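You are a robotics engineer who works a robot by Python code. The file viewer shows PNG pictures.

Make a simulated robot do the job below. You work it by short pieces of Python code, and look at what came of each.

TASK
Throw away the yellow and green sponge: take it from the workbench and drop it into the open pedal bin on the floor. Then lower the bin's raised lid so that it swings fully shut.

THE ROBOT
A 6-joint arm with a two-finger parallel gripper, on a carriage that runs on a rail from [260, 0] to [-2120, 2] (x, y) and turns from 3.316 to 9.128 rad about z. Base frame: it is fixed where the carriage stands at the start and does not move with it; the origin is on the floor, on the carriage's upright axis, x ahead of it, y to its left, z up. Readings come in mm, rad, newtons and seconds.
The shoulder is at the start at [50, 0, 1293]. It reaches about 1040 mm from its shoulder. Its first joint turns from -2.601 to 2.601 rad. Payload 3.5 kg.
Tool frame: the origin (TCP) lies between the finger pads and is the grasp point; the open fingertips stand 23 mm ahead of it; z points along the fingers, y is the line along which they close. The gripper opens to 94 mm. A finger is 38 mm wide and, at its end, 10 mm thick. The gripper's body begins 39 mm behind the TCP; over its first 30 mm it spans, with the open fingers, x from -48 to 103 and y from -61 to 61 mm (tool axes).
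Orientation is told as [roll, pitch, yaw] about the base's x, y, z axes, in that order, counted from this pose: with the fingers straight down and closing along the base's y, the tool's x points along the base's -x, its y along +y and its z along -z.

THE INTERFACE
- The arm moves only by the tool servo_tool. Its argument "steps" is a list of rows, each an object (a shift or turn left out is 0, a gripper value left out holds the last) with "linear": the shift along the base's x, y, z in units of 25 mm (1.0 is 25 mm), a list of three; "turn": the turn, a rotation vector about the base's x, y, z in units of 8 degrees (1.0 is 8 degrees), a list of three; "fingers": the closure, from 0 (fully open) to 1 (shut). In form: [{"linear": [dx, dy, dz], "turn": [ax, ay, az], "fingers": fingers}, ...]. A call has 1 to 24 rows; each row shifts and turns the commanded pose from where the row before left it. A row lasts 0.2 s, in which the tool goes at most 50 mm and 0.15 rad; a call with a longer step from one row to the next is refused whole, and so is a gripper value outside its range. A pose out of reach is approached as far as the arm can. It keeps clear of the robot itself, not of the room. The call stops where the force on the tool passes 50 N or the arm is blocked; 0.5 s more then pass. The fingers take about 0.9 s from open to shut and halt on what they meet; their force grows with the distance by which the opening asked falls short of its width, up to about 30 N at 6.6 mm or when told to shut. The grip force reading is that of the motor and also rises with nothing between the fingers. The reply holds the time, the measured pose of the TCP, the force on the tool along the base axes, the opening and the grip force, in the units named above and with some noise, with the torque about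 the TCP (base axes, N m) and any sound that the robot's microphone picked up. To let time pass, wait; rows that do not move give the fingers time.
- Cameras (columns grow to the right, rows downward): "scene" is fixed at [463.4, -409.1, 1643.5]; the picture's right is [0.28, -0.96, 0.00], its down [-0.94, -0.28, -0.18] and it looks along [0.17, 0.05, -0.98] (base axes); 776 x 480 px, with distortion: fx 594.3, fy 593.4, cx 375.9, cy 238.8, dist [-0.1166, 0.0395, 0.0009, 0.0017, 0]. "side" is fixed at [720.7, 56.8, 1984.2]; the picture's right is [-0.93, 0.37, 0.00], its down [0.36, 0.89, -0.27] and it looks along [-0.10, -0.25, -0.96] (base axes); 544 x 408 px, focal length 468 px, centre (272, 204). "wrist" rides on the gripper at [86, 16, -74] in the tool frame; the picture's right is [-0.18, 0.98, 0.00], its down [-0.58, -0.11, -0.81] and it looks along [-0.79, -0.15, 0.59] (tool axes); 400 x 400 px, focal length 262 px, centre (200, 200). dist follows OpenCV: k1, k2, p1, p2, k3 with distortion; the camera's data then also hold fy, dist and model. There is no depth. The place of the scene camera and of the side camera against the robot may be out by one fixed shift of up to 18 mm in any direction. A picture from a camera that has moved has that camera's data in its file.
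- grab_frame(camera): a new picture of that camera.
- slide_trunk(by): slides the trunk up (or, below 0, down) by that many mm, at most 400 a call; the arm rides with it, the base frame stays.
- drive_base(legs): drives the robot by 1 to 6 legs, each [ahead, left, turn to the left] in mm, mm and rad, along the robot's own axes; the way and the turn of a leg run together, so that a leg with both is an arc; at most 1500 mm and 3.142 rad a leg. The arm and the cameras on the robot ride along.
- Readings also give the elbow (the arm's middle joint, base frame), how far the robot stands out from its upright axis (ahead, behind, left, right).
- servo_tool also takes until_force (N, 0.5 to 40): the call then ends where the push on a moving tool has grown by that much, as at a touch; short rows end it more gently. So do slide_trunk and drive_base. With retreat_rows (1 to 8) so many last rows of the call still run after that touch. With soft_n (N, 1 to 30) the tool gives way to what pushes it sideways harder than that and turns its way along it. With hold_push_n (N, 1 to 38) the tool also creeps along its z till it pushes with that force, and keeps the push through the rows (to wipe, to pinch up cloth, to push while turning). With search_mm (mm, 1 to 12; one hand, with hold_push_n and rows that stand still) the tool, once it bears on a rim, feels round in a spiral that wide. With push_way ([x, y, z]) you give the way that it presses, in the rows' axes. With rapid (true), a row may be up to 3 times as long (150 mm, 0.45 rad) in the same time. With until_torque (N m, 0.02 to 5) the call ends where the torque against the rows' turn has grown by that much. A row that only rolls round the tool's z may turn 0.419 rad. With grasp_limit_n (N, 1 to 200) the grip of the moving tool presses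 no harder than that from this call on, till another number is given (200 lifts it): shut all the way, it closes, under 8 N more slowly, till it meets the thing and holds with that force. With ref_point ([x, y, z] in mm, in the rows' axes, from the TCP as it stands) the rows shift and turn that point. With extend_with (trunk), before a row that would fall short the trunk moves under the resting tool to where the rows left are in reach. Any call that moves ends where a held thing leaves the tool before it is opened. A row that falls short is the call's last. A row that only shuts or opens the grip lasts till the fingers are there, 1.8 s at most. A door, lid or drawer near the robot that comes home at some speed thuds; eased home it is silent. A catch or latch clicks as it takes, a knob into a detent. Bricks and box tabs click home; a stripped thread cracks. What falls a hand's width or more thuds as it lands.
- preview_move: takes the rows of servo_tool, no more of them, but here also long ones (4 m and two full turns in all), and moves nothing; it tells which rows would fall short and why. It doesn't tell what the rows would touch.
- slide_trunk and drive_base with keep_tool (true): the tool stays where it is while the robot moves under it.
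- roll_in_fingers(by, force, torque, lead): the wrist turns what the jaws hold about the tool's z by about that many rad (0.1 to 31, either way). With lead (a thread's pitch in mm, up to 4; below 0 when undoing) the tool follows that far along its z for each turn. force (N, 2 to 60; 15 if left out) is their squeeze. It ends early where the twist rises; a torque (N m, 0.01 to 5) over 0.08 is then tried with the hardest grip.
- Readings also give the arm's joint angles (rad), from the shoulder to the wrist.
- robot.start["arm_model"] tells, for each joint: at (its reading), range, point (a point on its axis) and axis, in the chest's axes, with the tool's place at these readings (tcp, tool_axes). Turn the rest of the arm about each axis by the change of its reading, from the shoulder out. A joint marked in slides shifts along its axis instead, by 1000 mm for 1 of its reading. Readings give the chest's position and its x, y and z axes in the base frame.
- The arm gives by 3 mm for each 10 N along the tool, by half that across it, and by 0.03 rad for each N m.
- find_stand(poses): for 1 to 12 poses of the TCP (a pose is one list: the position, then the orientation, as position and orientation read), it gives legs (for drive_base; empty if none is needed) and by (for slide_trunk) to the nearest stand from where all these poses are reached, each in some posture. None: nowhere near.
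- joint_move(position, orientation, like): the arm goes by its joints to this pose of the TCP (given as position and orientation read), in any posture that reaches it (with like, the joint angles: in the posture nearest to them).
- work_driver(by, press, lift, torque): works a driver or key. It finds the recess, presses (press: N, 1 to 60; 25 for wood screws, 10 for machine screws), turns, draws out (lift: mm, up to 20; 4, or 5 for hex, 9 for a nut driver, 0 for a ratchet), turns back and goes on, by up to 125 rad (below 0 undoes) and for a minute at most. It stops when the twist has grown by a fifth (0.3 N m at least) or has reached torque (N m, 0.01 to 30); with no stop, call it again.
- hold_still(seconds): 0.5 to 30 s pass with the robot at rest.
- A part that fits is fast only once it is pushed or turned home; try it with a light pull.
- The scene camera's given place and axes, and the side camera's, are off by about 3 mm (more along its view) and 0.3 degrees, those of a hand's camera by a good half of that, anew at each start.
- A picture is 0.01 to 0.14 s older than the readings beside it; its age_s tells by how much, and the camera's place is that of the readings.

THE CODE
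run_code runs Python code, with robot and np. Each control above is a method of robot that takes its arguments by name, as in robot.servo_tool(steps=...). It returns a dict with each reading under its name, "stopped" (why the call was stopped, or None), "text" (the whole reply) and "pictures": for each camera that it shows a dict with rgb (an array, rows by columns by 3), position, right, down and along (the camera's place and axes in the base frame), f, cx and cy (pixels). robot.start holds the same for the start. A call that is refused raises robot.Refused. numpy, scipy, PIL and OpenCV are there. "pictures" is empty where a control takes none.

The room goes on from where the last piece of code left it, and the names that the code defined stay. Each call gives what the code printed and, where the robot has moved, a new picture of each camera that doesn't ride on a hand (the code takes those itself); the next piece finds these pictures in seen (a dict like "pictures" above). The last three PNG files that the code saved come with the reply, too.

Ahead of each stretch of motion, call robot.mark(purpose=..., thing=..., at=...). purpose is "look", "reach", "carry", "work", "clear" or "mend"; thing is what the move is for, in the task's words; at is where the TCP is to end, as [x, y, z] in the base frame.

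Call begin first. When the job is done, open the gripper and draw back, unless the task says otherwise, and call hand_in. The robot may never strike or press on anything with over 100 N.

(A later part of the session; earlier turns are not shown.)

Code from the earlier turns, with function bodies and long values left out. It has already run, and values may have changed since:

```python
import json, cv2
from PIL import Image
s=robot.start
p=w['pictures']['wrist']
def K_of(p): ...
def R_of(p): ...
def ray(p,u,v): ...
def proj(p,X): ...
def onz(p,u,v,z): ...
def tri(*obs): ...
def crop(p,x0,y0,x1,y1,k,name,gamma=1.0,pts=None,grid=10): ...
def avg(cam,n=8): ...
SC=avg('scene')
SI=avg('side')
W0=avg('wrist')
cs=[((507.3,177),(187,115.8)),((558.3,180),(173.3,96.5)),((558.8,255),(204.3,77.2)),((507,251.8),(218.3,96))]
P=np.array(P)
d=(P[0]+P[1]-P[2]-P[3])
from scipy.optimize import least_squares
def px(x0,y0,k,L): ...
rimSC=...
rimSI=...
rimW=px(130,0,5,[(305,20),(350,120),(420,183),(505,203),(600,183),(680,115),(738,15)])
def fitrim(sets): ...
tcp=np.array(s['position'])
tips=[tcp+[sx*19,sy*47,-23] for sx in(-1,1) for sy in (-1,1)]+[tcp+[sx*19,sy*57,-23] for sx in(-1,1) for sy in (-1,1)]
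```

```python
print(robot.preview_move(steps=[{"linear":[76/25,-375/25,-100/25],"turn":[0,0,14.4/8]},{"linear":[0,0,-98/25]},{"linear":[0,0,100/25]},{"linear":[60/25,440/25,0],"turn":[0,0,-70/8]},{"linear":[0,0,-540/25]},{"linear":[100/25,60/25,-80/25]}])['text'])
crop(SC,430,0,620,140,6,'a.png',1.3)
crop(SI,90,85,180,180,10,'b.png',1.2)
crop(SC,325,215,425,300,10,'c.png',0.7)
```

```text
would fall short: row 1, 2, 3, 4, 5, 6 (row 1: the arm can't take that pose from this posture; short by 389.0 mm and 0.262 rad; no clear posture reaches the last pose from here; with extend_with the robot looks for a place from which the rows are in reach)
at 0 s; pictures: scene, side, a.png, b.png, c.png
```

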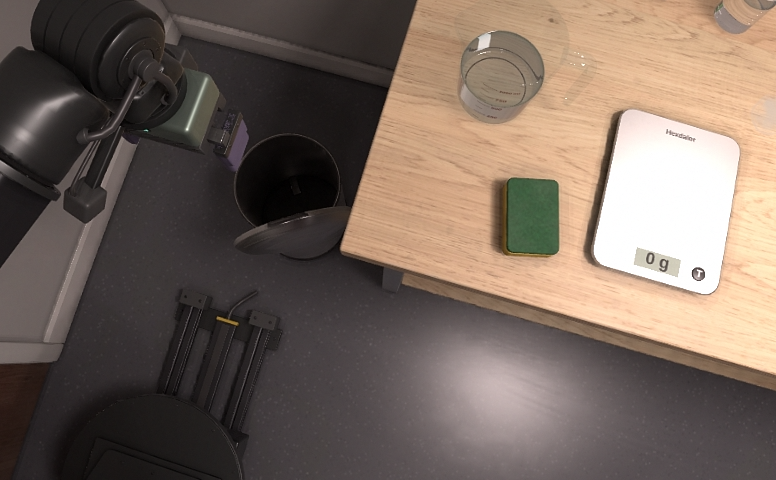

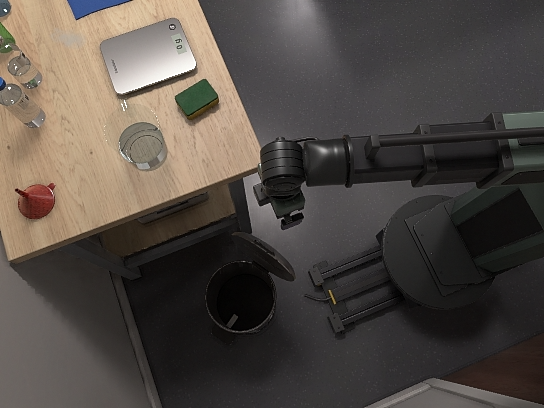

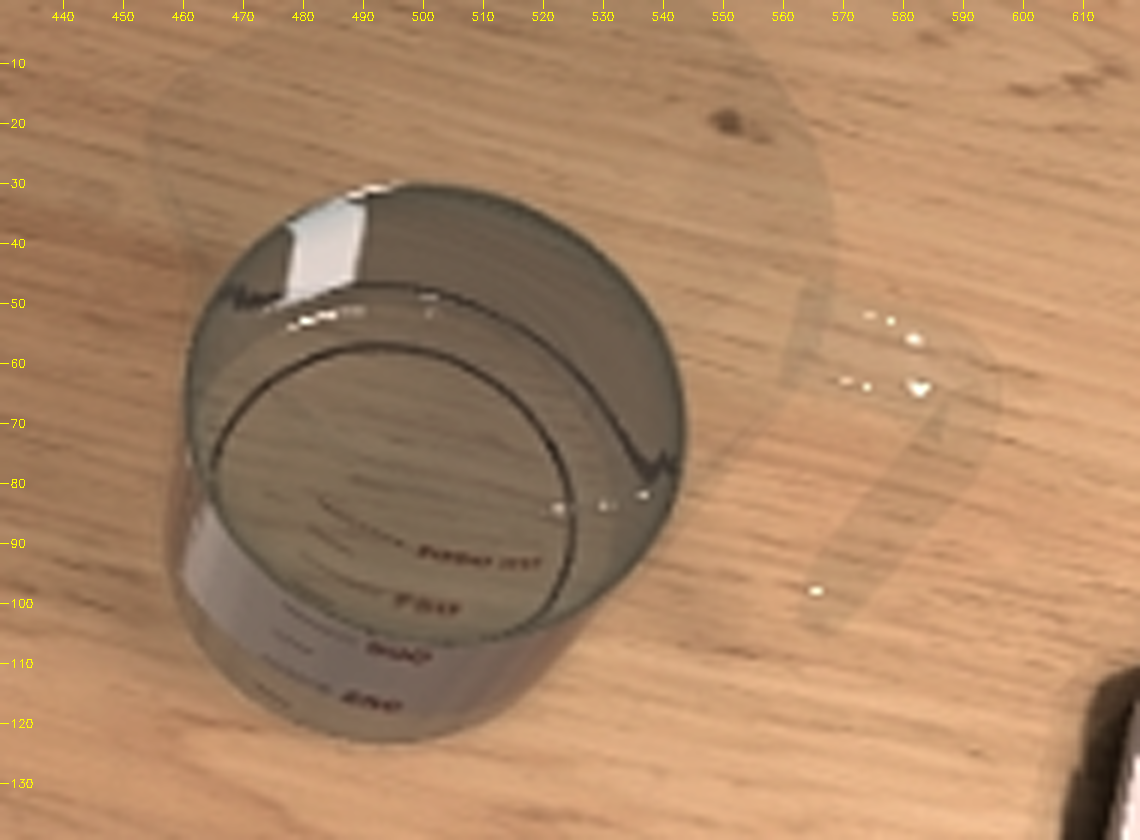

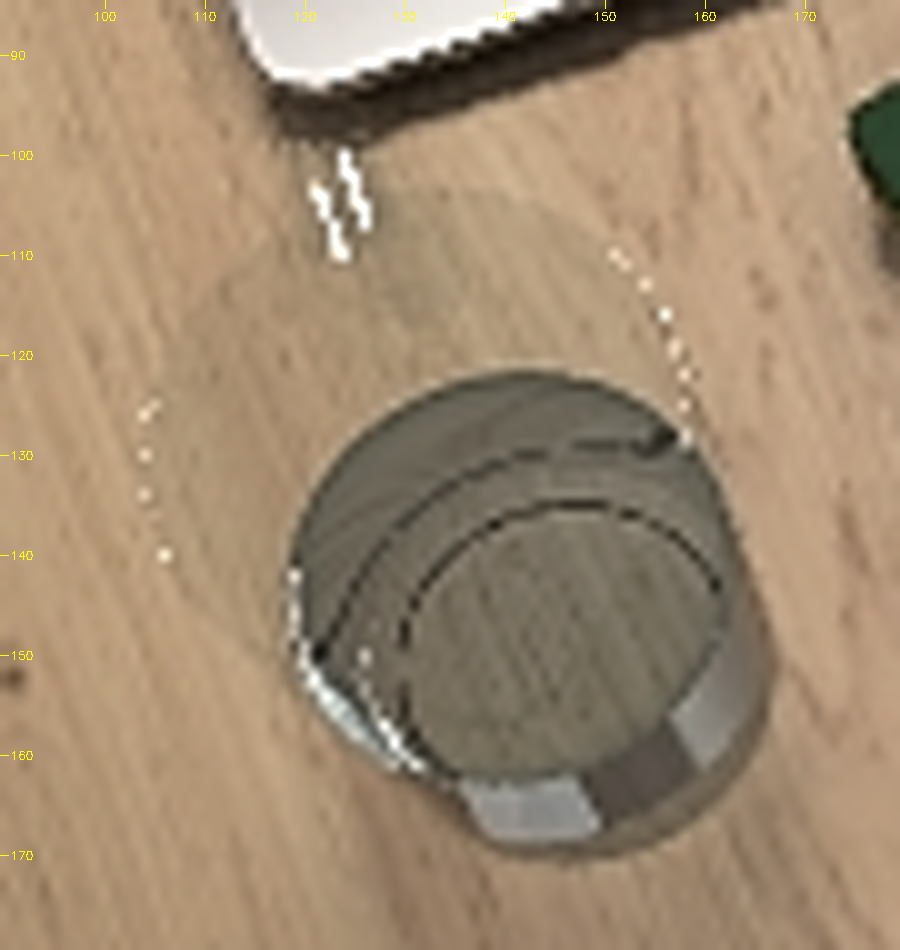

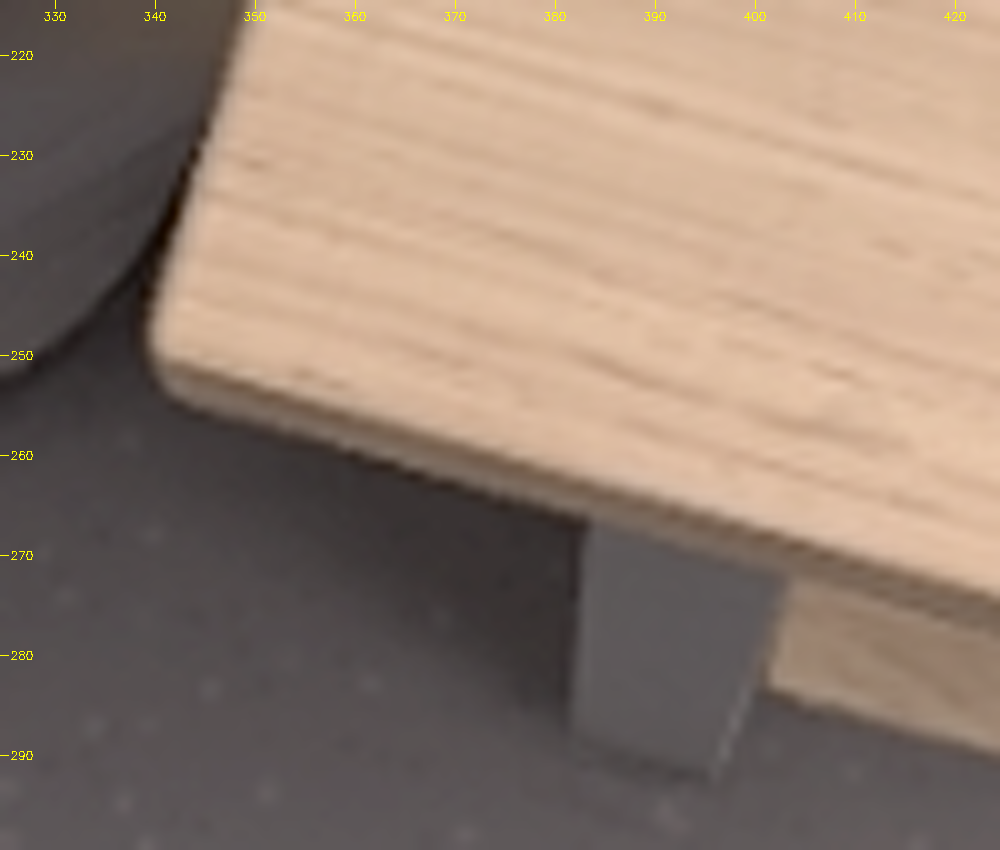

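```python
def pv(rows): print(rows if len(rows)<4 else len(rows),'->',robot.preview_move(steps=rows)['text'])
pv([{"linear":[76/25,-375/25,0],"turn":[0,0,14.4/8]}])
for dz in (-20,-40,-60,-100,-200,-500,30,60,100):
    pv([{"linear":[0,0,dz/25]}])
pv([{"linear":[0,0,-1]}]*12)
print(robot.find_stand(poses=[[677,-554,923,0,0,0.25]]))
print(robot.find_stand(poses=[[677,-554,923,0,0,0.25],[677,-554,1020,0,0,0.25]]))
print('knot',tri((SC,550.5,19.7),(SI,90.5,152.3)))
print('corner',onz(SC,339.3,249.5,896), onz(SC,417,0,896),onz(SC,775,374,896))
print('side edge',onz(SI,257,167,896),onz(SI,9,260,896),onz(SI,198,0,896))
print('wrist edge',onz(W0,70,60,896),onz(W0,167,230,896))
```

```text
[{'linear': [3.04, -15.0, 0], 'turn': [0, 0, 1.8]}] -> every row is in reach
[{'linear': [0, 0, -0.8]}] -> would fall short: row 1 (row 1: the arm can't take that pose from this posture; short by 20.0 mm and 0.0 rad; no clear posture reaches the last pose from here; with extend_with the robot looks for a place from which the rows are in reach)
[{'linear': [0, 0, -1.6]}] -> would fall short: row 1 (row 1: the arm can't take that pose from this posture; short by 39.0 mm and 0.0 rad; no clear posture reaches the last pose from here; with extend_with the robot looks for a place from which the rows are in reach)
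[{'linear': [0, 0, -2.4]}] -> would fall short: row 1 (row 1: the arm can't take that pose from this posture; short by 59.0 mm and 0.0 rad; no clear posture reaches the last pose from here; with extend_with the robot looks for a place from which the rows are in reach)
[{'linear': [0, 0, -4.0]}] -> would fall short: row 1 (row 1: the arm can't take that pose from this posture; short by 99.0 mm and 0.0 rad; the last pose is in reach with the trunk moved by -100.0 mm; with extend_with the robot looks for a place from which the rows are in reach)
[{'linear': [0, 0, -8.0]}] -> would fall short: row 1 (row 1: the arm can't take that pose from this posture; short by 199.0 mm and 0.0 rad; the last pose is in reach with the trunk moved by -200.0 mm; with extend_with the robot looks for a place from which the rows are in reach)
[{'linear': [0, 0, -20.0]}] -> would fall short: row 1 (row 1: the arm can't take that pose from this posture; short by 499.0 mm and 0.0 rad; the last pose is in reach with the trunk moved by -500.0 mm; with extend_with the robot looks for a place from which the rows are in reach)
[{'linear': [0, 0, 1.2]}] -> would fall short: row 1 (row 1: the arm can't take that pose from this posture; short by 31.0 mm and 0.0 rad; no clear posture reaches the last pose from here; with extend_with the robot looks for a place from which the rows are in reach)
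[{'linear': [0, 0, 2.4]}] -> would fall short: row 1 (row 1: the arm can't take that pose from this posture; short by 61.0 mm and 0.0 rad; no clear posture reaches the last pose from here; with extend_with the robot looks for a place from which the rows are in reach)
[{'linear': [0, 0, 4.0]}] -> would fall short: row 1 (row 1: the arm can't take that pose from this posture; short by 101.0 mm and 0.0 rad; the last pose is in reach with the trunk moved by 100.0 mm; with extend_with the robot looks for a place from which the rows are in reach)
12 -> would fall short: row 1, 2, 3, 4, 5, 6, 7, 8, 9, 10, 11, 12 (row 1: the arm can't take that pose from this posture; short by 24.0 mm and 0.0 rad; the last pose is in reach with the trunk moved by -300.0 mm; with extend_with the robot looks for a place from which the rows are in reach)
{'stopped': None, 'text': 'legs: None\nby: None', 'legs': None, 'by': None, 'pictures': {}}
{'stopped': None, 'text': 'legs: None\nby: None', 'legs': None, 'by': None, 'pictures': {}}
knot (array([ 971.2, -520.8,  896.7]), [4.4, 4.4])
corner [ 569.81595879 -329.27056619  896.        ] [ 942.23988292 -329.05554494  896.        ] [ 570.7186173  -912.97193431  896.        ]
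side edge [ 603.26298639 -333.36343966  896.        ] [1225.68262087 -335.04812807  896.        ] [ 574.70756337 -850.98501965  896.        ]
wrist edge [ 629.40195113 -331.34823211  896.        ] [1018.84066571 -333.32507471  896.        ]
at 0 s; pictures: scene, side
```

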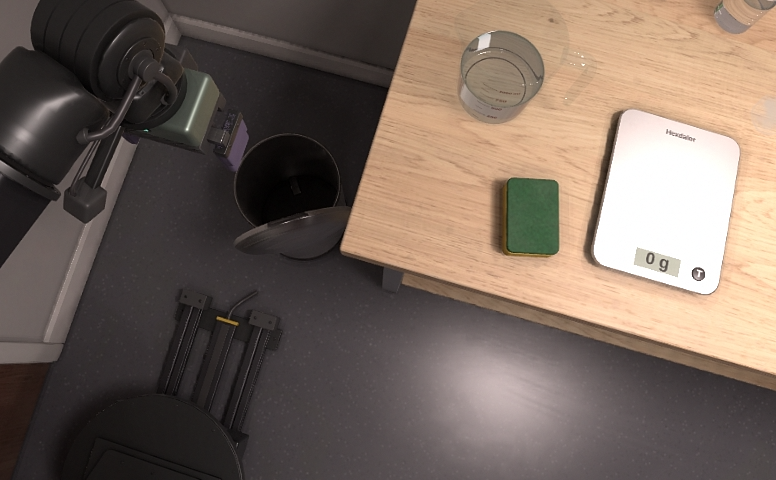

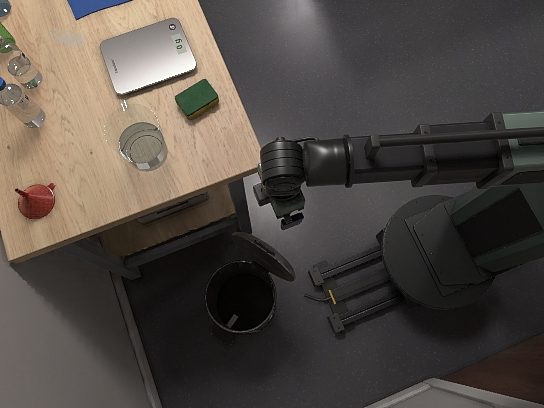

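```python
# correct the small relative error of the side camera with shared points
lidSC=px(220,120,7,[(98,862),(150,805),(250,750),(330,720),(450,680),(600,643),(700,622),(800,605),(880,603)])
lidSI=px(190,220,8,[(335,118),(400,125),(500,180),(620,257),(720,337),(800,425),(833,475),(810,490),(740,470),(640,425),(400,230),(345,150)])
def lidpts(c,psi,lean,R,n=720):
    nrm=np.array([np.cos(psi),np.sin(psi),0]);a=np.array([-np.sin(psi),np.cos(psi),0])
    up=np.array([0,0,1.])*np.cos(lean)+nrm*np.sin(lean)
    t=np.linspace(0,2*np.pi,n)
    return np.array(c)+R*(np.outer(np.cos(t),a)+np.outer(np.sin(t),up))
def dcurve(p,C,L):
    q=proj(p,C);return [np.min(np.linalg.norm(q-np.array(l),axis=1)) for l in L]
from scipy.spatial.transform import Rotation as Rot
def tweak(p,rv,sh=(0,0,0)):
    q=dict(p);R=Rot.from_rotvec(rv).as_matrix()
    for k in('right','down','along'): q[k]=R@np.array(p[k])
    q['position']=np.array(p['position'])+sh;return q
pairs=cs+[((550.5,19.7),(90.5,152.3)),((297.5,193.5),(235.7,314.7))]
def res(x):
    A=tweak(SC,x[10:13],x[16:19]);B=tweak(SI,x[13:16],x[19:22]);r=[]
    t=np.linspace(0,2*np.pi,3000);rim=np.c_[x[0]+x[3]*np.cos(t),x[1]+x[3]*np.sin(t),np.full_like(t,x[2])]
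    r+=dcurve(A,rim,rimSC)+dcurve(B,rim,rimSI)+[0.5*v for v in dcurve(W0,rim,rimW)]
    C=lidpts(x[4:7],x[7],x[8],x[9],3000)
    r+=dcurve(A,C,lidSC)+dcurve(B,C,lidSI)
    for a,b in pairs:
        oa,ra=ray(A,*a);ob,rb=ray(B,*b);n=np.cross(ra,rb);r.append((oa-ob)@n/np.linalg.norm(n)/2)
    r+=list(x[10:16]/0.005*0.5)+list(x[16:22]/3*0.5)
    return np.array(r)
x0=np.r_[762,-112,345,120,655,-182,470,0.58,0,122,np.zeros(12)]
o=least_squares(res,x0,x_scale=np.r_[np.ones(7)*5,.02,.02,5,np.ones(6)*.003,np.ones(6)*3],diff_step=None)
x=o.x;np.set_printoptions(suppress=True,precision=3);print(x,np.degrees(x[7:9]));print(o.fun.round(1))
A=tweak(SC,x[10:13],x[16:19]);B=tweak(SI,x[13:16],x[19:22])
P=np.array([tri((A,*a),(B,*b))[0] for a,b in pairs]);print(P,P[:4].mean(0))
C=lidpts(x[4:7],x[7],x[8],x[9],60)
crop(SC,220,120,370,275,7,'a.png',0.55,pts=proj(A,C))
crop(SI,190,220,310,350,8,'b.png',0.5,pts=proj(B,C))
crop(W0,130,0,330,120,5,'c.png',0.55,pts=proj(W0,lidpts(x[4:7],x[7],x[8],x[9],200)))
jSC=px(430,0,6,[(147,130),(190,40),(725,0),(815,130),(835,240),(800,390),(740,460)])
jSI=px(90,85,10,[(145,455),(165,555),(615,255),(665,315),(685,375),(430,190),(200,310)])
def rj(x):
    return [np.hypot(*(onz(p,u,v,x[2])[:2]-x[:2]))-x[3] for p,L in((A,jSC),(B,jSI)) for u,v in L]
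oj=least_squares(rj,[850,-480,1050,65]);print('jug',oj.x,oj.fun.round(1))
```

```text
[ 763.371 -112.429  334.606  120.837  651.62  -184.751  472.312    0.573
   -0.072  124.354   -0.002    0.      -0.002    0.001    0.004    0.
    0.403   -1.666    0.74    -1.044    0.574   -0.862] [32.846 -4.15 ]
[ 0.2  0.2  0.3  0.2  0.5  0.7  0.4  0.   0.2  0.3  0.3  0.1  0.2  0.1
  0.   0.3  0.4  0.2  0.3  0.3  0.5  0.5  0.3  0.3  0.   0.   0.2  0.2
  0.   0.   0.2  0.7  0.2  0.2  0.3  0.1  0.1  0.2  0.   0.2  0.2  0.3
  0.1  0.1  0.4  0.2  0.3  0.1  0.9  0.1  0.9 -0.5 -0.7  0.6  0.4  0.3
 -0.1 -0.2  0.  -0.2  0.1  0.4  0.   0.1 -0.3  0.1 -0.2  0.1 -0.1]
[[ 713.5 -511.3  926.6]
 [ 728.1 -574.6  926.8]
 [ 636.3 -598.5  922.8]
 [ 621.8 -534.8  923.6]
 [ 968.5 -521.9  896.3]
 [ 816.3  -79.6   18.3]] [ 674.925 -554.8    924.95 ]
jug [ 837.353 -461.701 1043.592   63.251] [ 3.3  2.7  2.5  1.8  1.3  2.8  3.  -3.4 -4.7 -1.7 -2.3 -3.7  0.1 -1.9]
at 0 s; pictures: a.png, b.png, c.png
```

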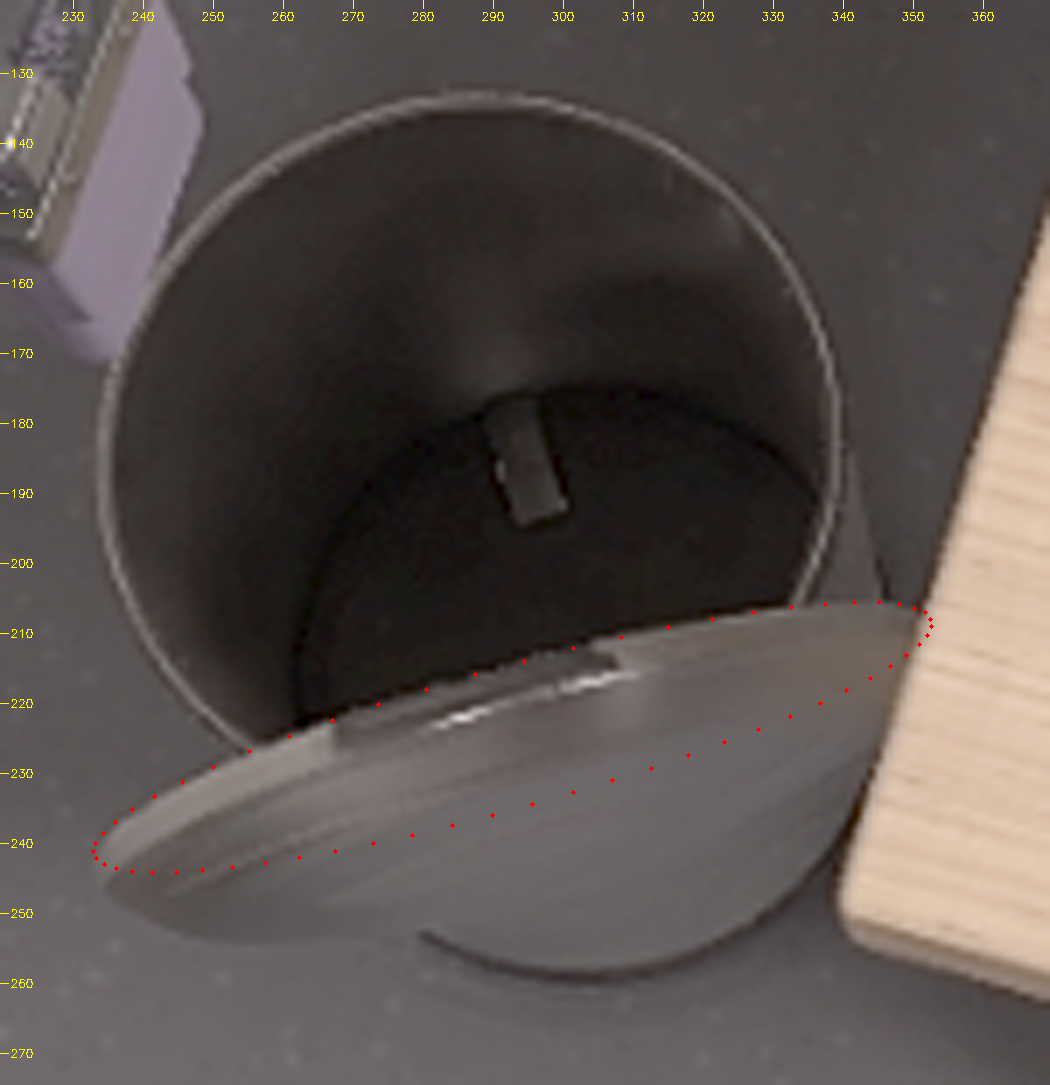

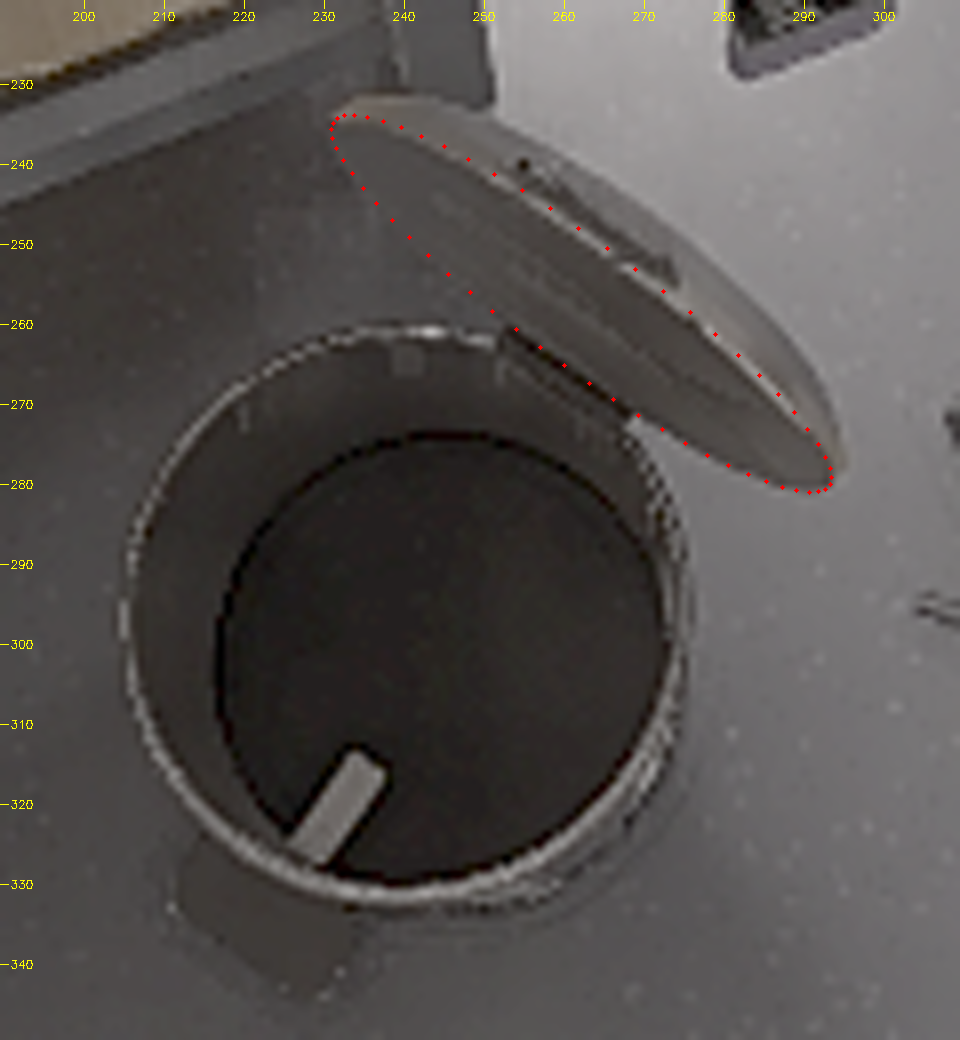

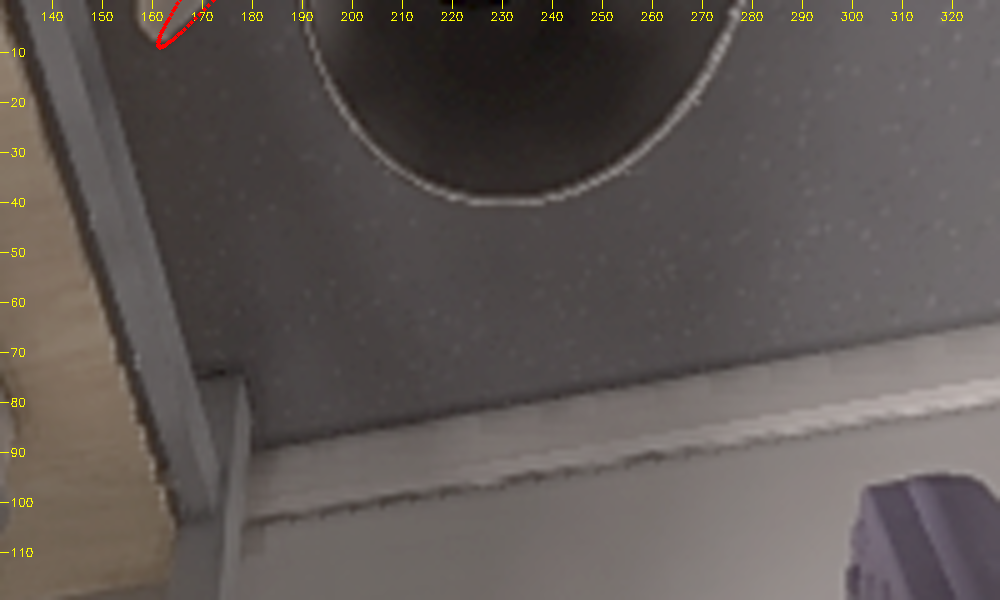

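```python
def ease(n):
    t=np.linspace(0,1,n+1); return (1-np.cos(np.pi*t))/2*0.7+t*0.3
def rows_line(d,rv_deg=(0,0,0),n=10,fingers=None):
    e=np.diff(ease(n));R=[]
    for k in e:
        r={"linear":list(map(float,np.array(d)*k/25)),"turn":list(map(float,np.array(rv_deg)*k/8))}
        if fingers is not None: r["fingers"]=fingers
        R.append(r)
    return R
SP=np.array([675.5,-554.5])
pos=np.array(s['position'])
rows=rows_line([SP[0]-pos[0],SP[1]-pos[1],0],[0,0,14.4],12,0.0)
print(robot.preview_move(steps=rows)['text'])
robot.mark(purpose='reach',thing='yellow and green sponge',at=[675.5,-554.5,924])
r=robot.servo_tool(steps=rows);print(r['text'])
W1=avg('wrist',4)
top=P[:4]
crop(W1,0,0,400,260,3,'a.png',0.8,pts=proj(W1,top),grid=20);print(proj(W1,top))
```

```text
every row is in reach
time: 2.9
position: [674.0, -554.7, 1121.4]
orientation: [0.003, -0.003, 0.247]
wrist_force: [-0.1, -0.7, 0.3]
ft_torque: [-0.03, 0.0, 0.0]
width: 94.1
gripper_force: 0.0
joint angles: [0.728, 0.0, 0.218, 0.218, 0.005, -1.573, -0.976]
elbow: [597.4, -491.3, 1293.8]
joints allow a turn about the tool's z of: [3.84, -1.92]
trunk travel left (down, up): [-818.0, 152.0]
robot x, y, heading: [-0.9, 0.5, 0.0]
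stands out: [726.0, 2330.0, 237.0, 620.0]
chest position: [1.0, -0.5, 1293.6]
chest axes: [[1.0, 0.0, 0.0], [0.0, 1.0, -0.0002], [0.0, 0.0002, 1.0]]
[[238.553  60.32 ]
 [175.704  70.983]
 [142.993 -52.465]
 [228.957 -72.043]]
at 3 s; pictures: scene, side, a.png
```

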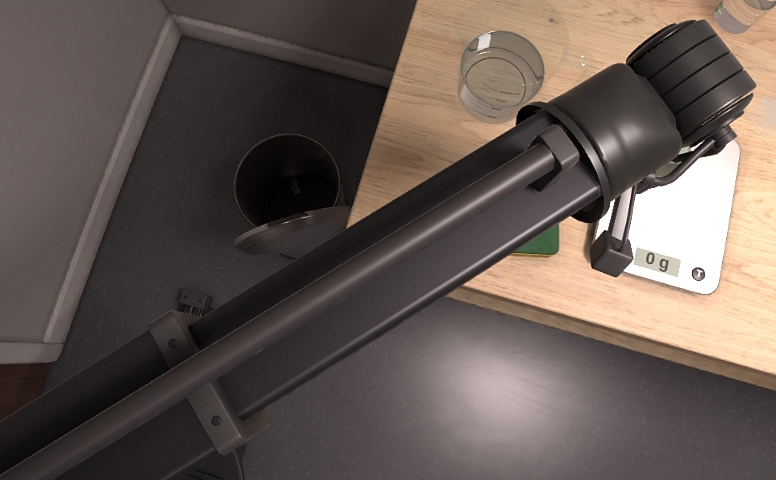

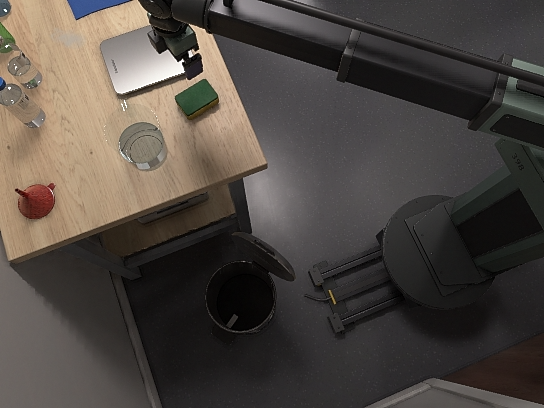

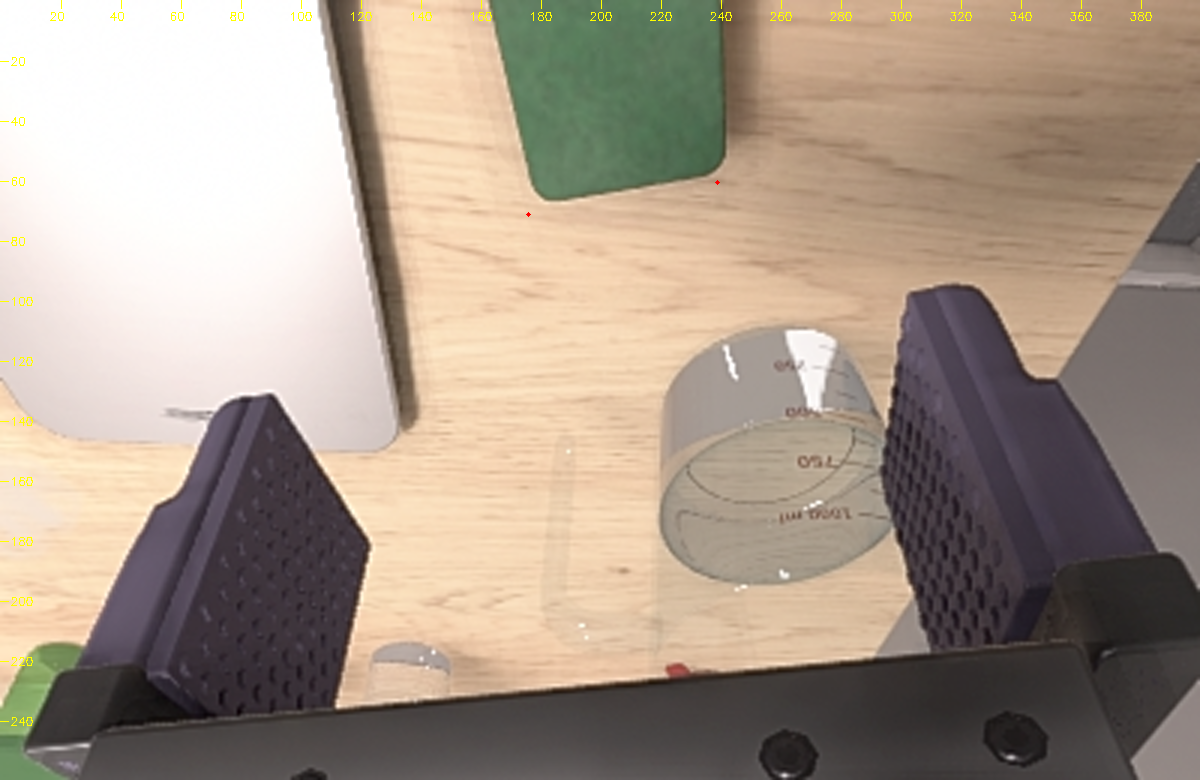

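```python
for (a,b),w in zip(cs[:2],[(241.8,56.5),(178.3,67.3)]):
    print(tri((A,*a),(W1,*w)),tri((B,*b),(W1,*w)),tri((A,*a),(B,*b),(W1,*w)), onz(W1,*w,925))
print('knot',tri((A,550.5,19.7),(W1,207.3,189.7)),tri((B,90.5,152.3),(W1,207.3,189.7)))
print('scale edge',onz(W1,108,0,915),onz(W1,132,140,915))
print('width from wrist at z', [(z,np.linalg.norm(onz(W1,241.8,56.5,z)-onz(W1,178.3,67.3,z)).round(1),np.linalg.norm(onz(A,507.3,177,z)-onz(A,558.3,180,z)).round(1)) for z in (915,925,935)])
```

```text
(array([ 709.9, -510.2,  931.3]), [2.3, 2.3]) (array([ 711.6, -509.7,  926.5]), [2.0, 2.0]) (array([ 712.1, -510.2,  927.1]), [1.9, 1.1, 3.0]) [ 710.339 -508.428  925.   ]
(array([ 726.3, -573.4,  927.2]), [2.6, 2.6]) (array([ 726.4, -573.1,  925.6]), [1.9, 1.9]) (array([ 727.1, -573.8,  926.2]), [2.2, 0.8, 3.0]) [ 725.022 -571.96   925.   ]
knot (array([ 971.9, -521.4,  889.5]), [1.4, 1.4]) (array([ 968.3, -522. ,  893. ]), [1.9, 1.9])
scale edge [ 673.986 -634.422  915.   ] [ 834.668 -636.663  915.   ]
width from wrist at z [(915, np.float64(67.6), np.float64(66.3)), (925, np.float64(65.2), np.float64(65.4)), (935, np.float64(62.8), np.float64(64.5))]
at 3 s; pictures: none, as the robot has not moved
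```

```python
r=robot.slide_trunk(by=-197);print(r['text'])
if r['stopped'] is None and abs(r['wrist_force'][2])<4:
    r=robot.servo_tool(steps=[{"fingers":1.0}],grasp_limit_n=12);print(r['text'])
W2=avg('wrist',2);crop(W2,0,0,400,400,2,'a.png',0.8,grid=20)
```

```text
time: 5.5
position: [674.1, -555.7, 922.8]
orientation: [0.002, -0.003, 0.247]
wrist_force: [-0.2, -0.2, -0.3]
ft_torque: [0.01, 0.0, -0.01]
width: 94.1
gripper_force: 0.0
joint angles: [0.728, 0.0, 0.218, 0.218, 0.003, -1.571, -0.976]
elbow: [597.4, -491.3, 1094.1]
trunk travel left (down, up): [-621.0, 349.0]
robot x, y, heading: [-0.9, 0.5, 0.0]
stands out: [726.0, 2330.0, 236.0, 619.0]
chest position: [-0.4, 0.1, 1095.3]
chest axes: [[1.0, 0.0, 0.0001], [0.0, 1.0, -0.0001], [-0.0001, 0.0001, 1.0]]
time: 8.4
position: [674.4, -554.5, 924.2]
orientation: [0.002, -0.003, 0.247]
wrist_force: [0.1, -0.7, 0.3]
mean force: [-0.04, 0.06, 0.12]
ft_torque: [0.02, -0.02, -0.02]
width: 51.4
gripper_force: 7.5
joint angles: [0.728, 0.0, 0.218, 0.218, 0.003, -1.571, -0.976]
elbow: [599.1, -487.2, 1096.8]
joints allow a turn about the tool's z of: [3.84, -1.92]
trunk travel left (down, up): [-621.0, 349.0]
robot x, y, heading: [-0.9, 0.5, 0.0]
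stands out: [726.0, 2330.0, 236.0, 609.0]
chest position: [0.3, -0.5, 1096.6]
chest axes: [[1.0, 0.0, 0.0], [0.0, 1.0, 0.0], [0.0, 0.0, 1.0]]
at 8 s; pictures: scene, side, a.png
```

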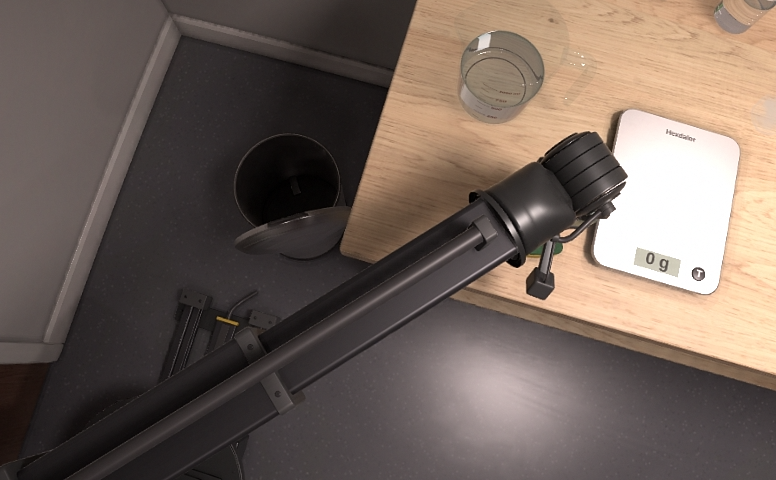

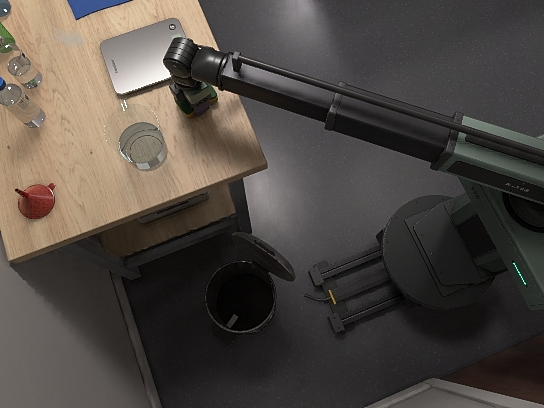

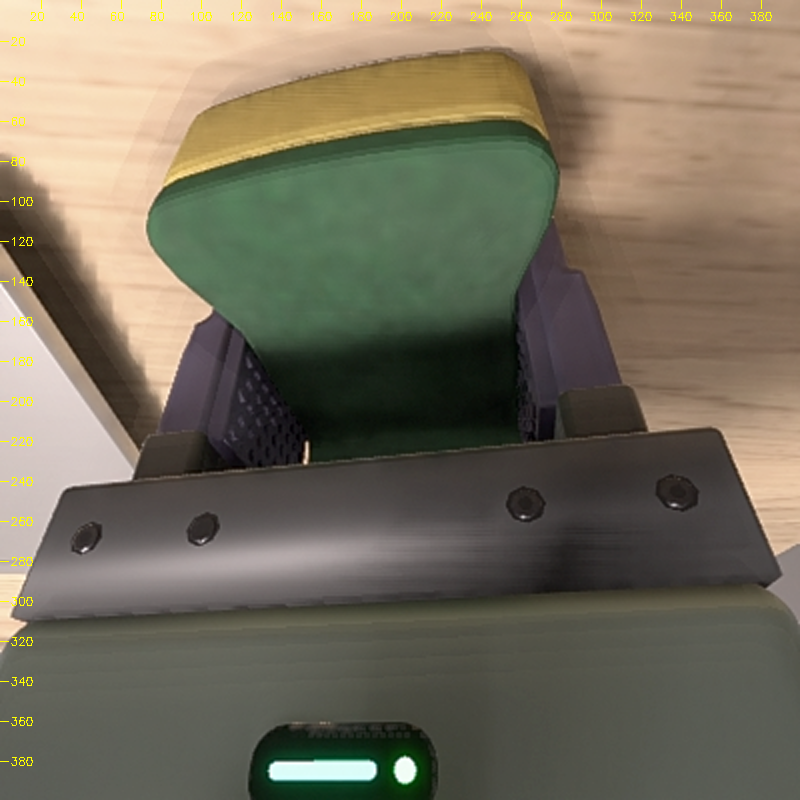

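```python
psi=x[7]; nrm=np.array([np.cos(psi),np.sin(psi)]); ax=np.array([-np.sin(psi),np.cos(psi)])
BIN=np.array([763.4,-112.4]); DROP=BIN+6*nrm
def bez(Pc,t):
    from math import comb
    n=len(Pc)-1; return sum(comb(n,i)*np.outer((1-t)**(n-i)*t**i,Pc[i]) for i in range(n+1))
def by_len(C,n):
    L=np.r_[0,np.cumsum(np.linalg.norm(np.diff(C,axis=0),axis=1))];e=ease(n)*L[-1]
    return np.stack([np.interp(e,L,C[:,i]) for i in range(C.shape[1])],1)
p0=np.array(r['position'][:2]);yaw0=r['orientation'][2];yaw1=psi-np.pi/2
N=18
path=by_len(bez(np.array([p0,[645,-380],[680,-220],DROP]),np.linspace(0,1,400)),N)
u=np.clip((np.arange(N+1)-4)/(N-4),0,1);yaws=yaw0+(yaw1-yaw0)*((1-np.cos(np.pi*u))/2*.7+.3*u)
def clear(pt,yw,c,rad):
    tx=np.array([-np.cos(yw),-np.sin(yw)]);ty=np.array([-np.sin(yw),np.cos(yw)]);d=np.array(c)-pt
    a,b=d@tx,d@ty;return np.hypot(a-np.clip(a,-55,105),b-np.clip(b,-65,65))-rad
print([round(min(clear(q,y,(837,-462),68),clear(q,y,(845,-395),15))) for q,y in zip(path,yaws)])
rows=[{"linear":[float(d[0]/25),float(d[1]/25),0],"turn":[0,0,float(np.degrees(t)/8)]} for d,t in zip(np.diff(path,axis=0),np.diff(yaws))]
print(np.linalg.norm(np.diff(path,axis=0),axis=1).max(),np.abs(np.diff(yaws)).max())
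pr=robot.preview_move(steps=rows)['text'];print(pr)
if 'every row is in reach' in pr:
    robot.mark(purpose='carry',thing='yellow and green sponge',at=[float(DROP[0]),float(DROP[1]),488])
    r=robot.slide_trunk(by=50);print(r['text'])
    if r['stopped'] is None and 40<r['width']<62:
        r=robot.servo_tool(steps=rows);print(r['text'])
W3=avg('wrist',4);crop(W3,0,0,400,400,2,'a.png',0.6,grid=20,pts=proj(W3,lidpts(x[4:7],x[7],x[8],x[9],60)))
```

```text
[57, 56, 55, 52, 48, 45, 42, 44, 53, 67, 86, 107, 128, 149, 169, 185, 197, 207, 213]
36.294049519526766 0.12359418605035255
would fall short: row 16 (row 16: the arm can't take that pose from this posture; short by 10.0 mm and 0.035 rad; another posture of the arm reaches the last pose; with extend_with the robot looks for a place from which the rows are in reach)
at 8 s; pictures: scene, side, a.png
```

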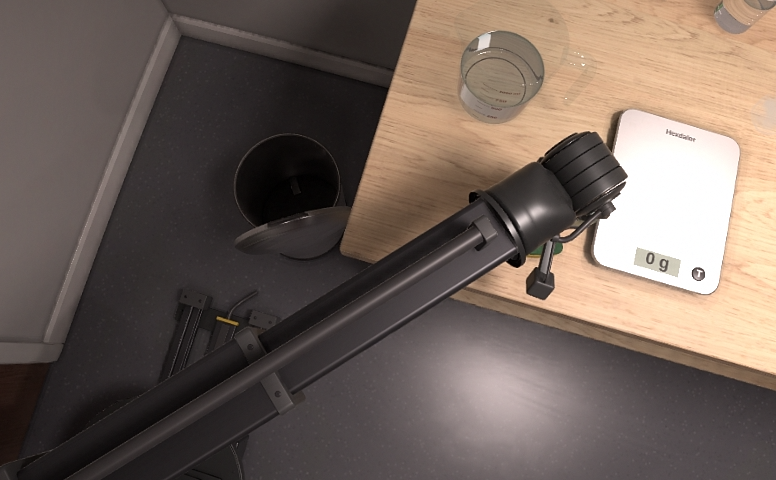

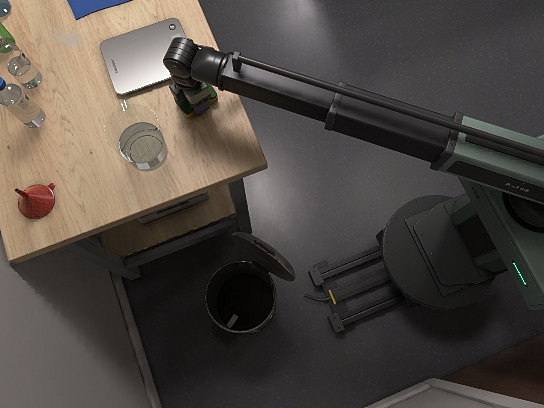

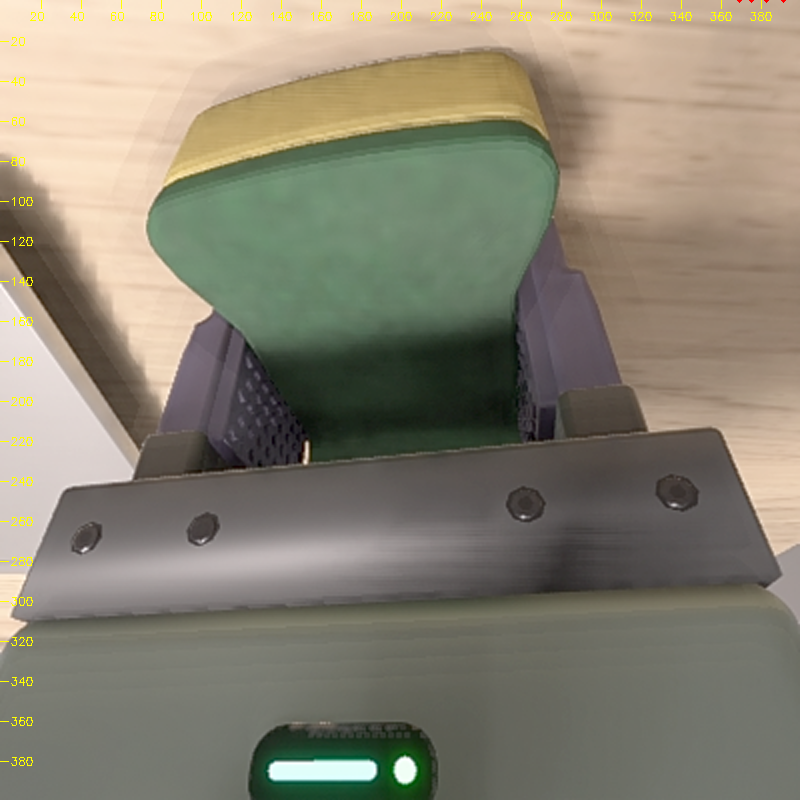

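```python
def mk(N,dz=0,k0=4):
    path=by_len(bez(np.array([p0,[645,-380],[680,-220],DROP]),np.linspace(0,1,400)),N)
    u=np.clip((np.arange(N+1)-k0)/(N-k0),0,1);yaws=yaw0+(yaw1-yaw0)*((1-np.cos(np.pi*u))/2*.7+.3*u)
    rows=[{"linear":[float(d[0]/25),float(d[1]/25),0],"turn":[0,0,float(np.degrees(t)/8)]} for d,t in zip(np.diff(path,axis=0),np.diff(yaws))]
    rows[0]['linear'][2]=dz/25
    return rows
for N in (16,17,18,20):
    for dz in (0,-0.5,0.5):
        print(N,dz,robot.preview_move(steps=mk(N,dz))['text'][:130])
```

```text
16 0 every row is in reach
16 -0.5 every row is in reach
16 0.5 would fall short: row 16 (row 16: the arm can't take that pose from this posture; short by 12.0 mm and 0.052 rad; another posture 
17 0 every row is in reach
17 -0.5 every row is in reach
17 0.5 would fall short: row 16 (row 16: the arm can't take that pose from this posture; short by 9.0 mm and 0.035 rad; another posture o
18 0 would fall short: row 16 (row 16: the arm can't take that pose from this posture; short by 10.0 mm and 0.035 rad; another posture 
18 -0.5 every row is in reach
18 0.5 would fall short: row 16 (row 16: the arm can't take that pose from this posture; short by 20.0 mm and 0.087 rad; another posture 
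20 0 would fall short: row 16 (row 16: the arm can't take that pose from this posture; short by 12.0 mm and 0.052 rad; another posture 
20 -0.5 every row is in reach
20 0.5 would fall short: row 14 (row 14: the arm can't take that pose from this posture; short by 10.0 mm and 0.035 rad; another posture
at 8 s; pictures: scene, side
```

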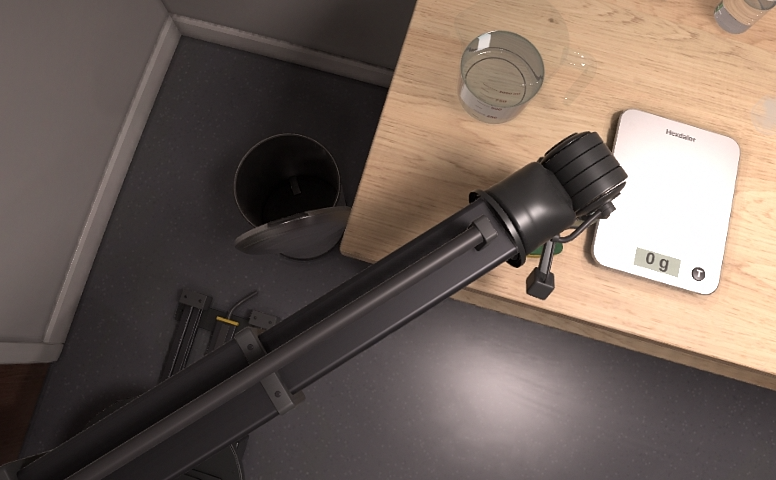

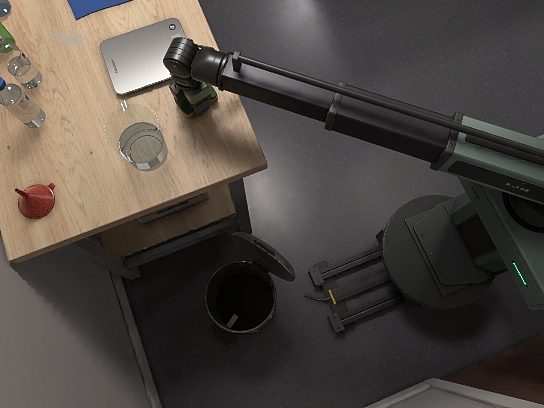

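```python
def pick(make):
    ok=[dz for dz in (-1.5,-1,-0.5,0,0.5,1,1.5) if 'every row is in reach' in robot.preview_move(steps=make(dz))['text']]
    print('ok dz',ok)
    return make(float(np.median(ok))) if ok else None
robot.mark(purpose='carry',thing='yellow and green sponge',at=[float(DROP[0]),float(DROP[1]),488])
r=robot.slide_trunk(by=50);print(r['text'])
if r['stopped'] is None and 40<r['width']<62:
    rows=pick(lambda dz:mk(16,dz))
    if rows: r=robot.servo_tool(steps=rows);print(r['text'])
W3=avg('wrist',4);crop(W3,0,0,400,400,2,'a.png',0.6,grid=20,pts=proj(W3,lidpts(x[4:7],x[7],x[8],x[9],60)))
```

```text
time: 9.4
position: [672.7, -554.5, 976.8]
orientation: [0.002, -0.001, 0.247]
wrist_force: [-0.1, -0.1, -0.1]
ft_torque: [-0.02, 0.0, -0.02]
width: 48.6
gripper_force: 7.7
joint angles: [0.728, 0.0, 0.218, 0.218, 0.002, -1.571, -0.976]
elbow: [598.4, -492.0, 1149.7]
trunk travel left (down, up): [-671.0, 299.0]
robot x, y, heading: [-0.9, 0.5, 0.0]
stands out: [726.0, 2330.0, 236.0, 608.0]
chest position: [-1.0, 0.8, 1147.3]
chest axes: [[1.0, 0.0, 0.0001], [0.0, 1.0, -0.0001], [-0.0001, 0.0001, 1.0]]
ok dz [-1, -0.5, 0]
time: 12.9
position: [768.1, -111.6, 974.1]
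orientation: [-0.004, -0.001, -0.989]
wrist_force: [1.2, -0.5, -0.4]
ft_torque: [-0.01, 0.02, -0.01]
width: 42.5
gripper_force: 9.9
joint angles: [0.152, 0.0, 0.164, 0.164, -0.003, -1.573, 0.84]
elbow: [669.4, -93.8, 1148.5]
joints allow a turn about the tool's z of: [2.094, -3.84]
trunk travel left (down, up): [-671.0, 299.0]
robot x, y, heading: [-0.9, 0.5, 0.0]
stands out: [823.0, 2330.0, 236.0, 218.0]
chest position: [-0.4, -0.5, 1147.0]
chest axes: [[1.0, 0.0, 0.0], [0.0, 1.0, 0.0], [0.0, 0.0, 1.0]]
at 13 s; pictures: scene, side, a.png
```

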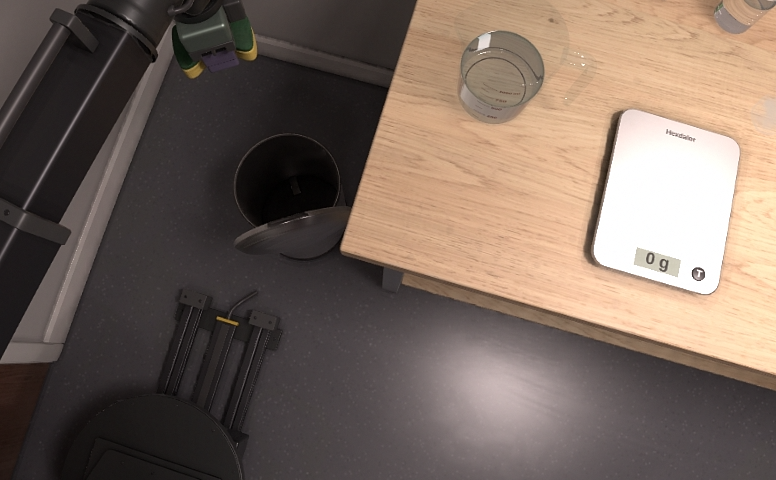

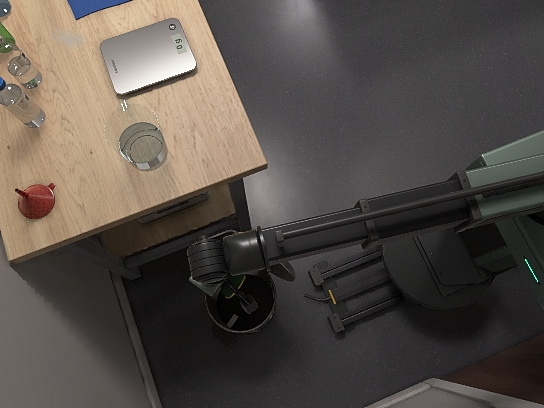

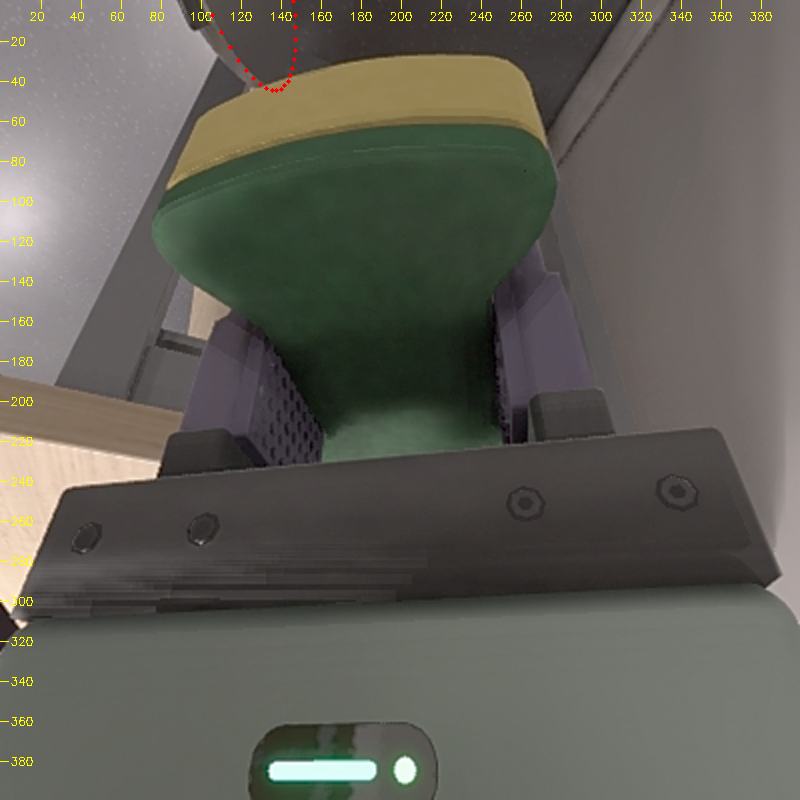

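```python
r=robot.slide_trunk(by=-400);print(r['text'])
W4=avg('wrist',4);crop(W4,0,0,400,400,2,'a.png',0.6,grid=20,pts=proj(W4,lidpts(x[4:7],x[7],x[8],x[9],60)))
S4=avg('scene',4);crop(S4,130,80,380,330,4,'b.png',0.55,grid=20)
I4=avg('side',4);crop(I4,180,200,400,360,5,'c.png',0.5,grid=20)
```

```text
time: 17.8
position: [767.6, -112.4, 573.4]
orientation: [-0.002, -0.001, -0.989]
wrist_force: [0.3, -0.1, 0.8]
ft_torque: [-0.01, 0.03, 0.02]
width: 42.5
gripper_force: 9.1
joint angles: [0.154, 0.0, 0.162, 0.162, -0.003, -1.573, 0.838]
elbow: [669.8, -97.6, 744.3]
trunk travel left (down, up): [-271.0, 699.0]
robot x, y, heading: [-0.9, 0.5, 0.0]
stands out: [822.0, 2330.0, 236.0, 218.0]
chest position: [-0.3, 1.5, 747.3]
chest axes: [[1.0, 0.0, 0.0], [0.0, 1.0, 0.0], [0.0, 0.0, 1.0]]
at 18 s; pictures: scene, side, a.png, b.png, c.png
```

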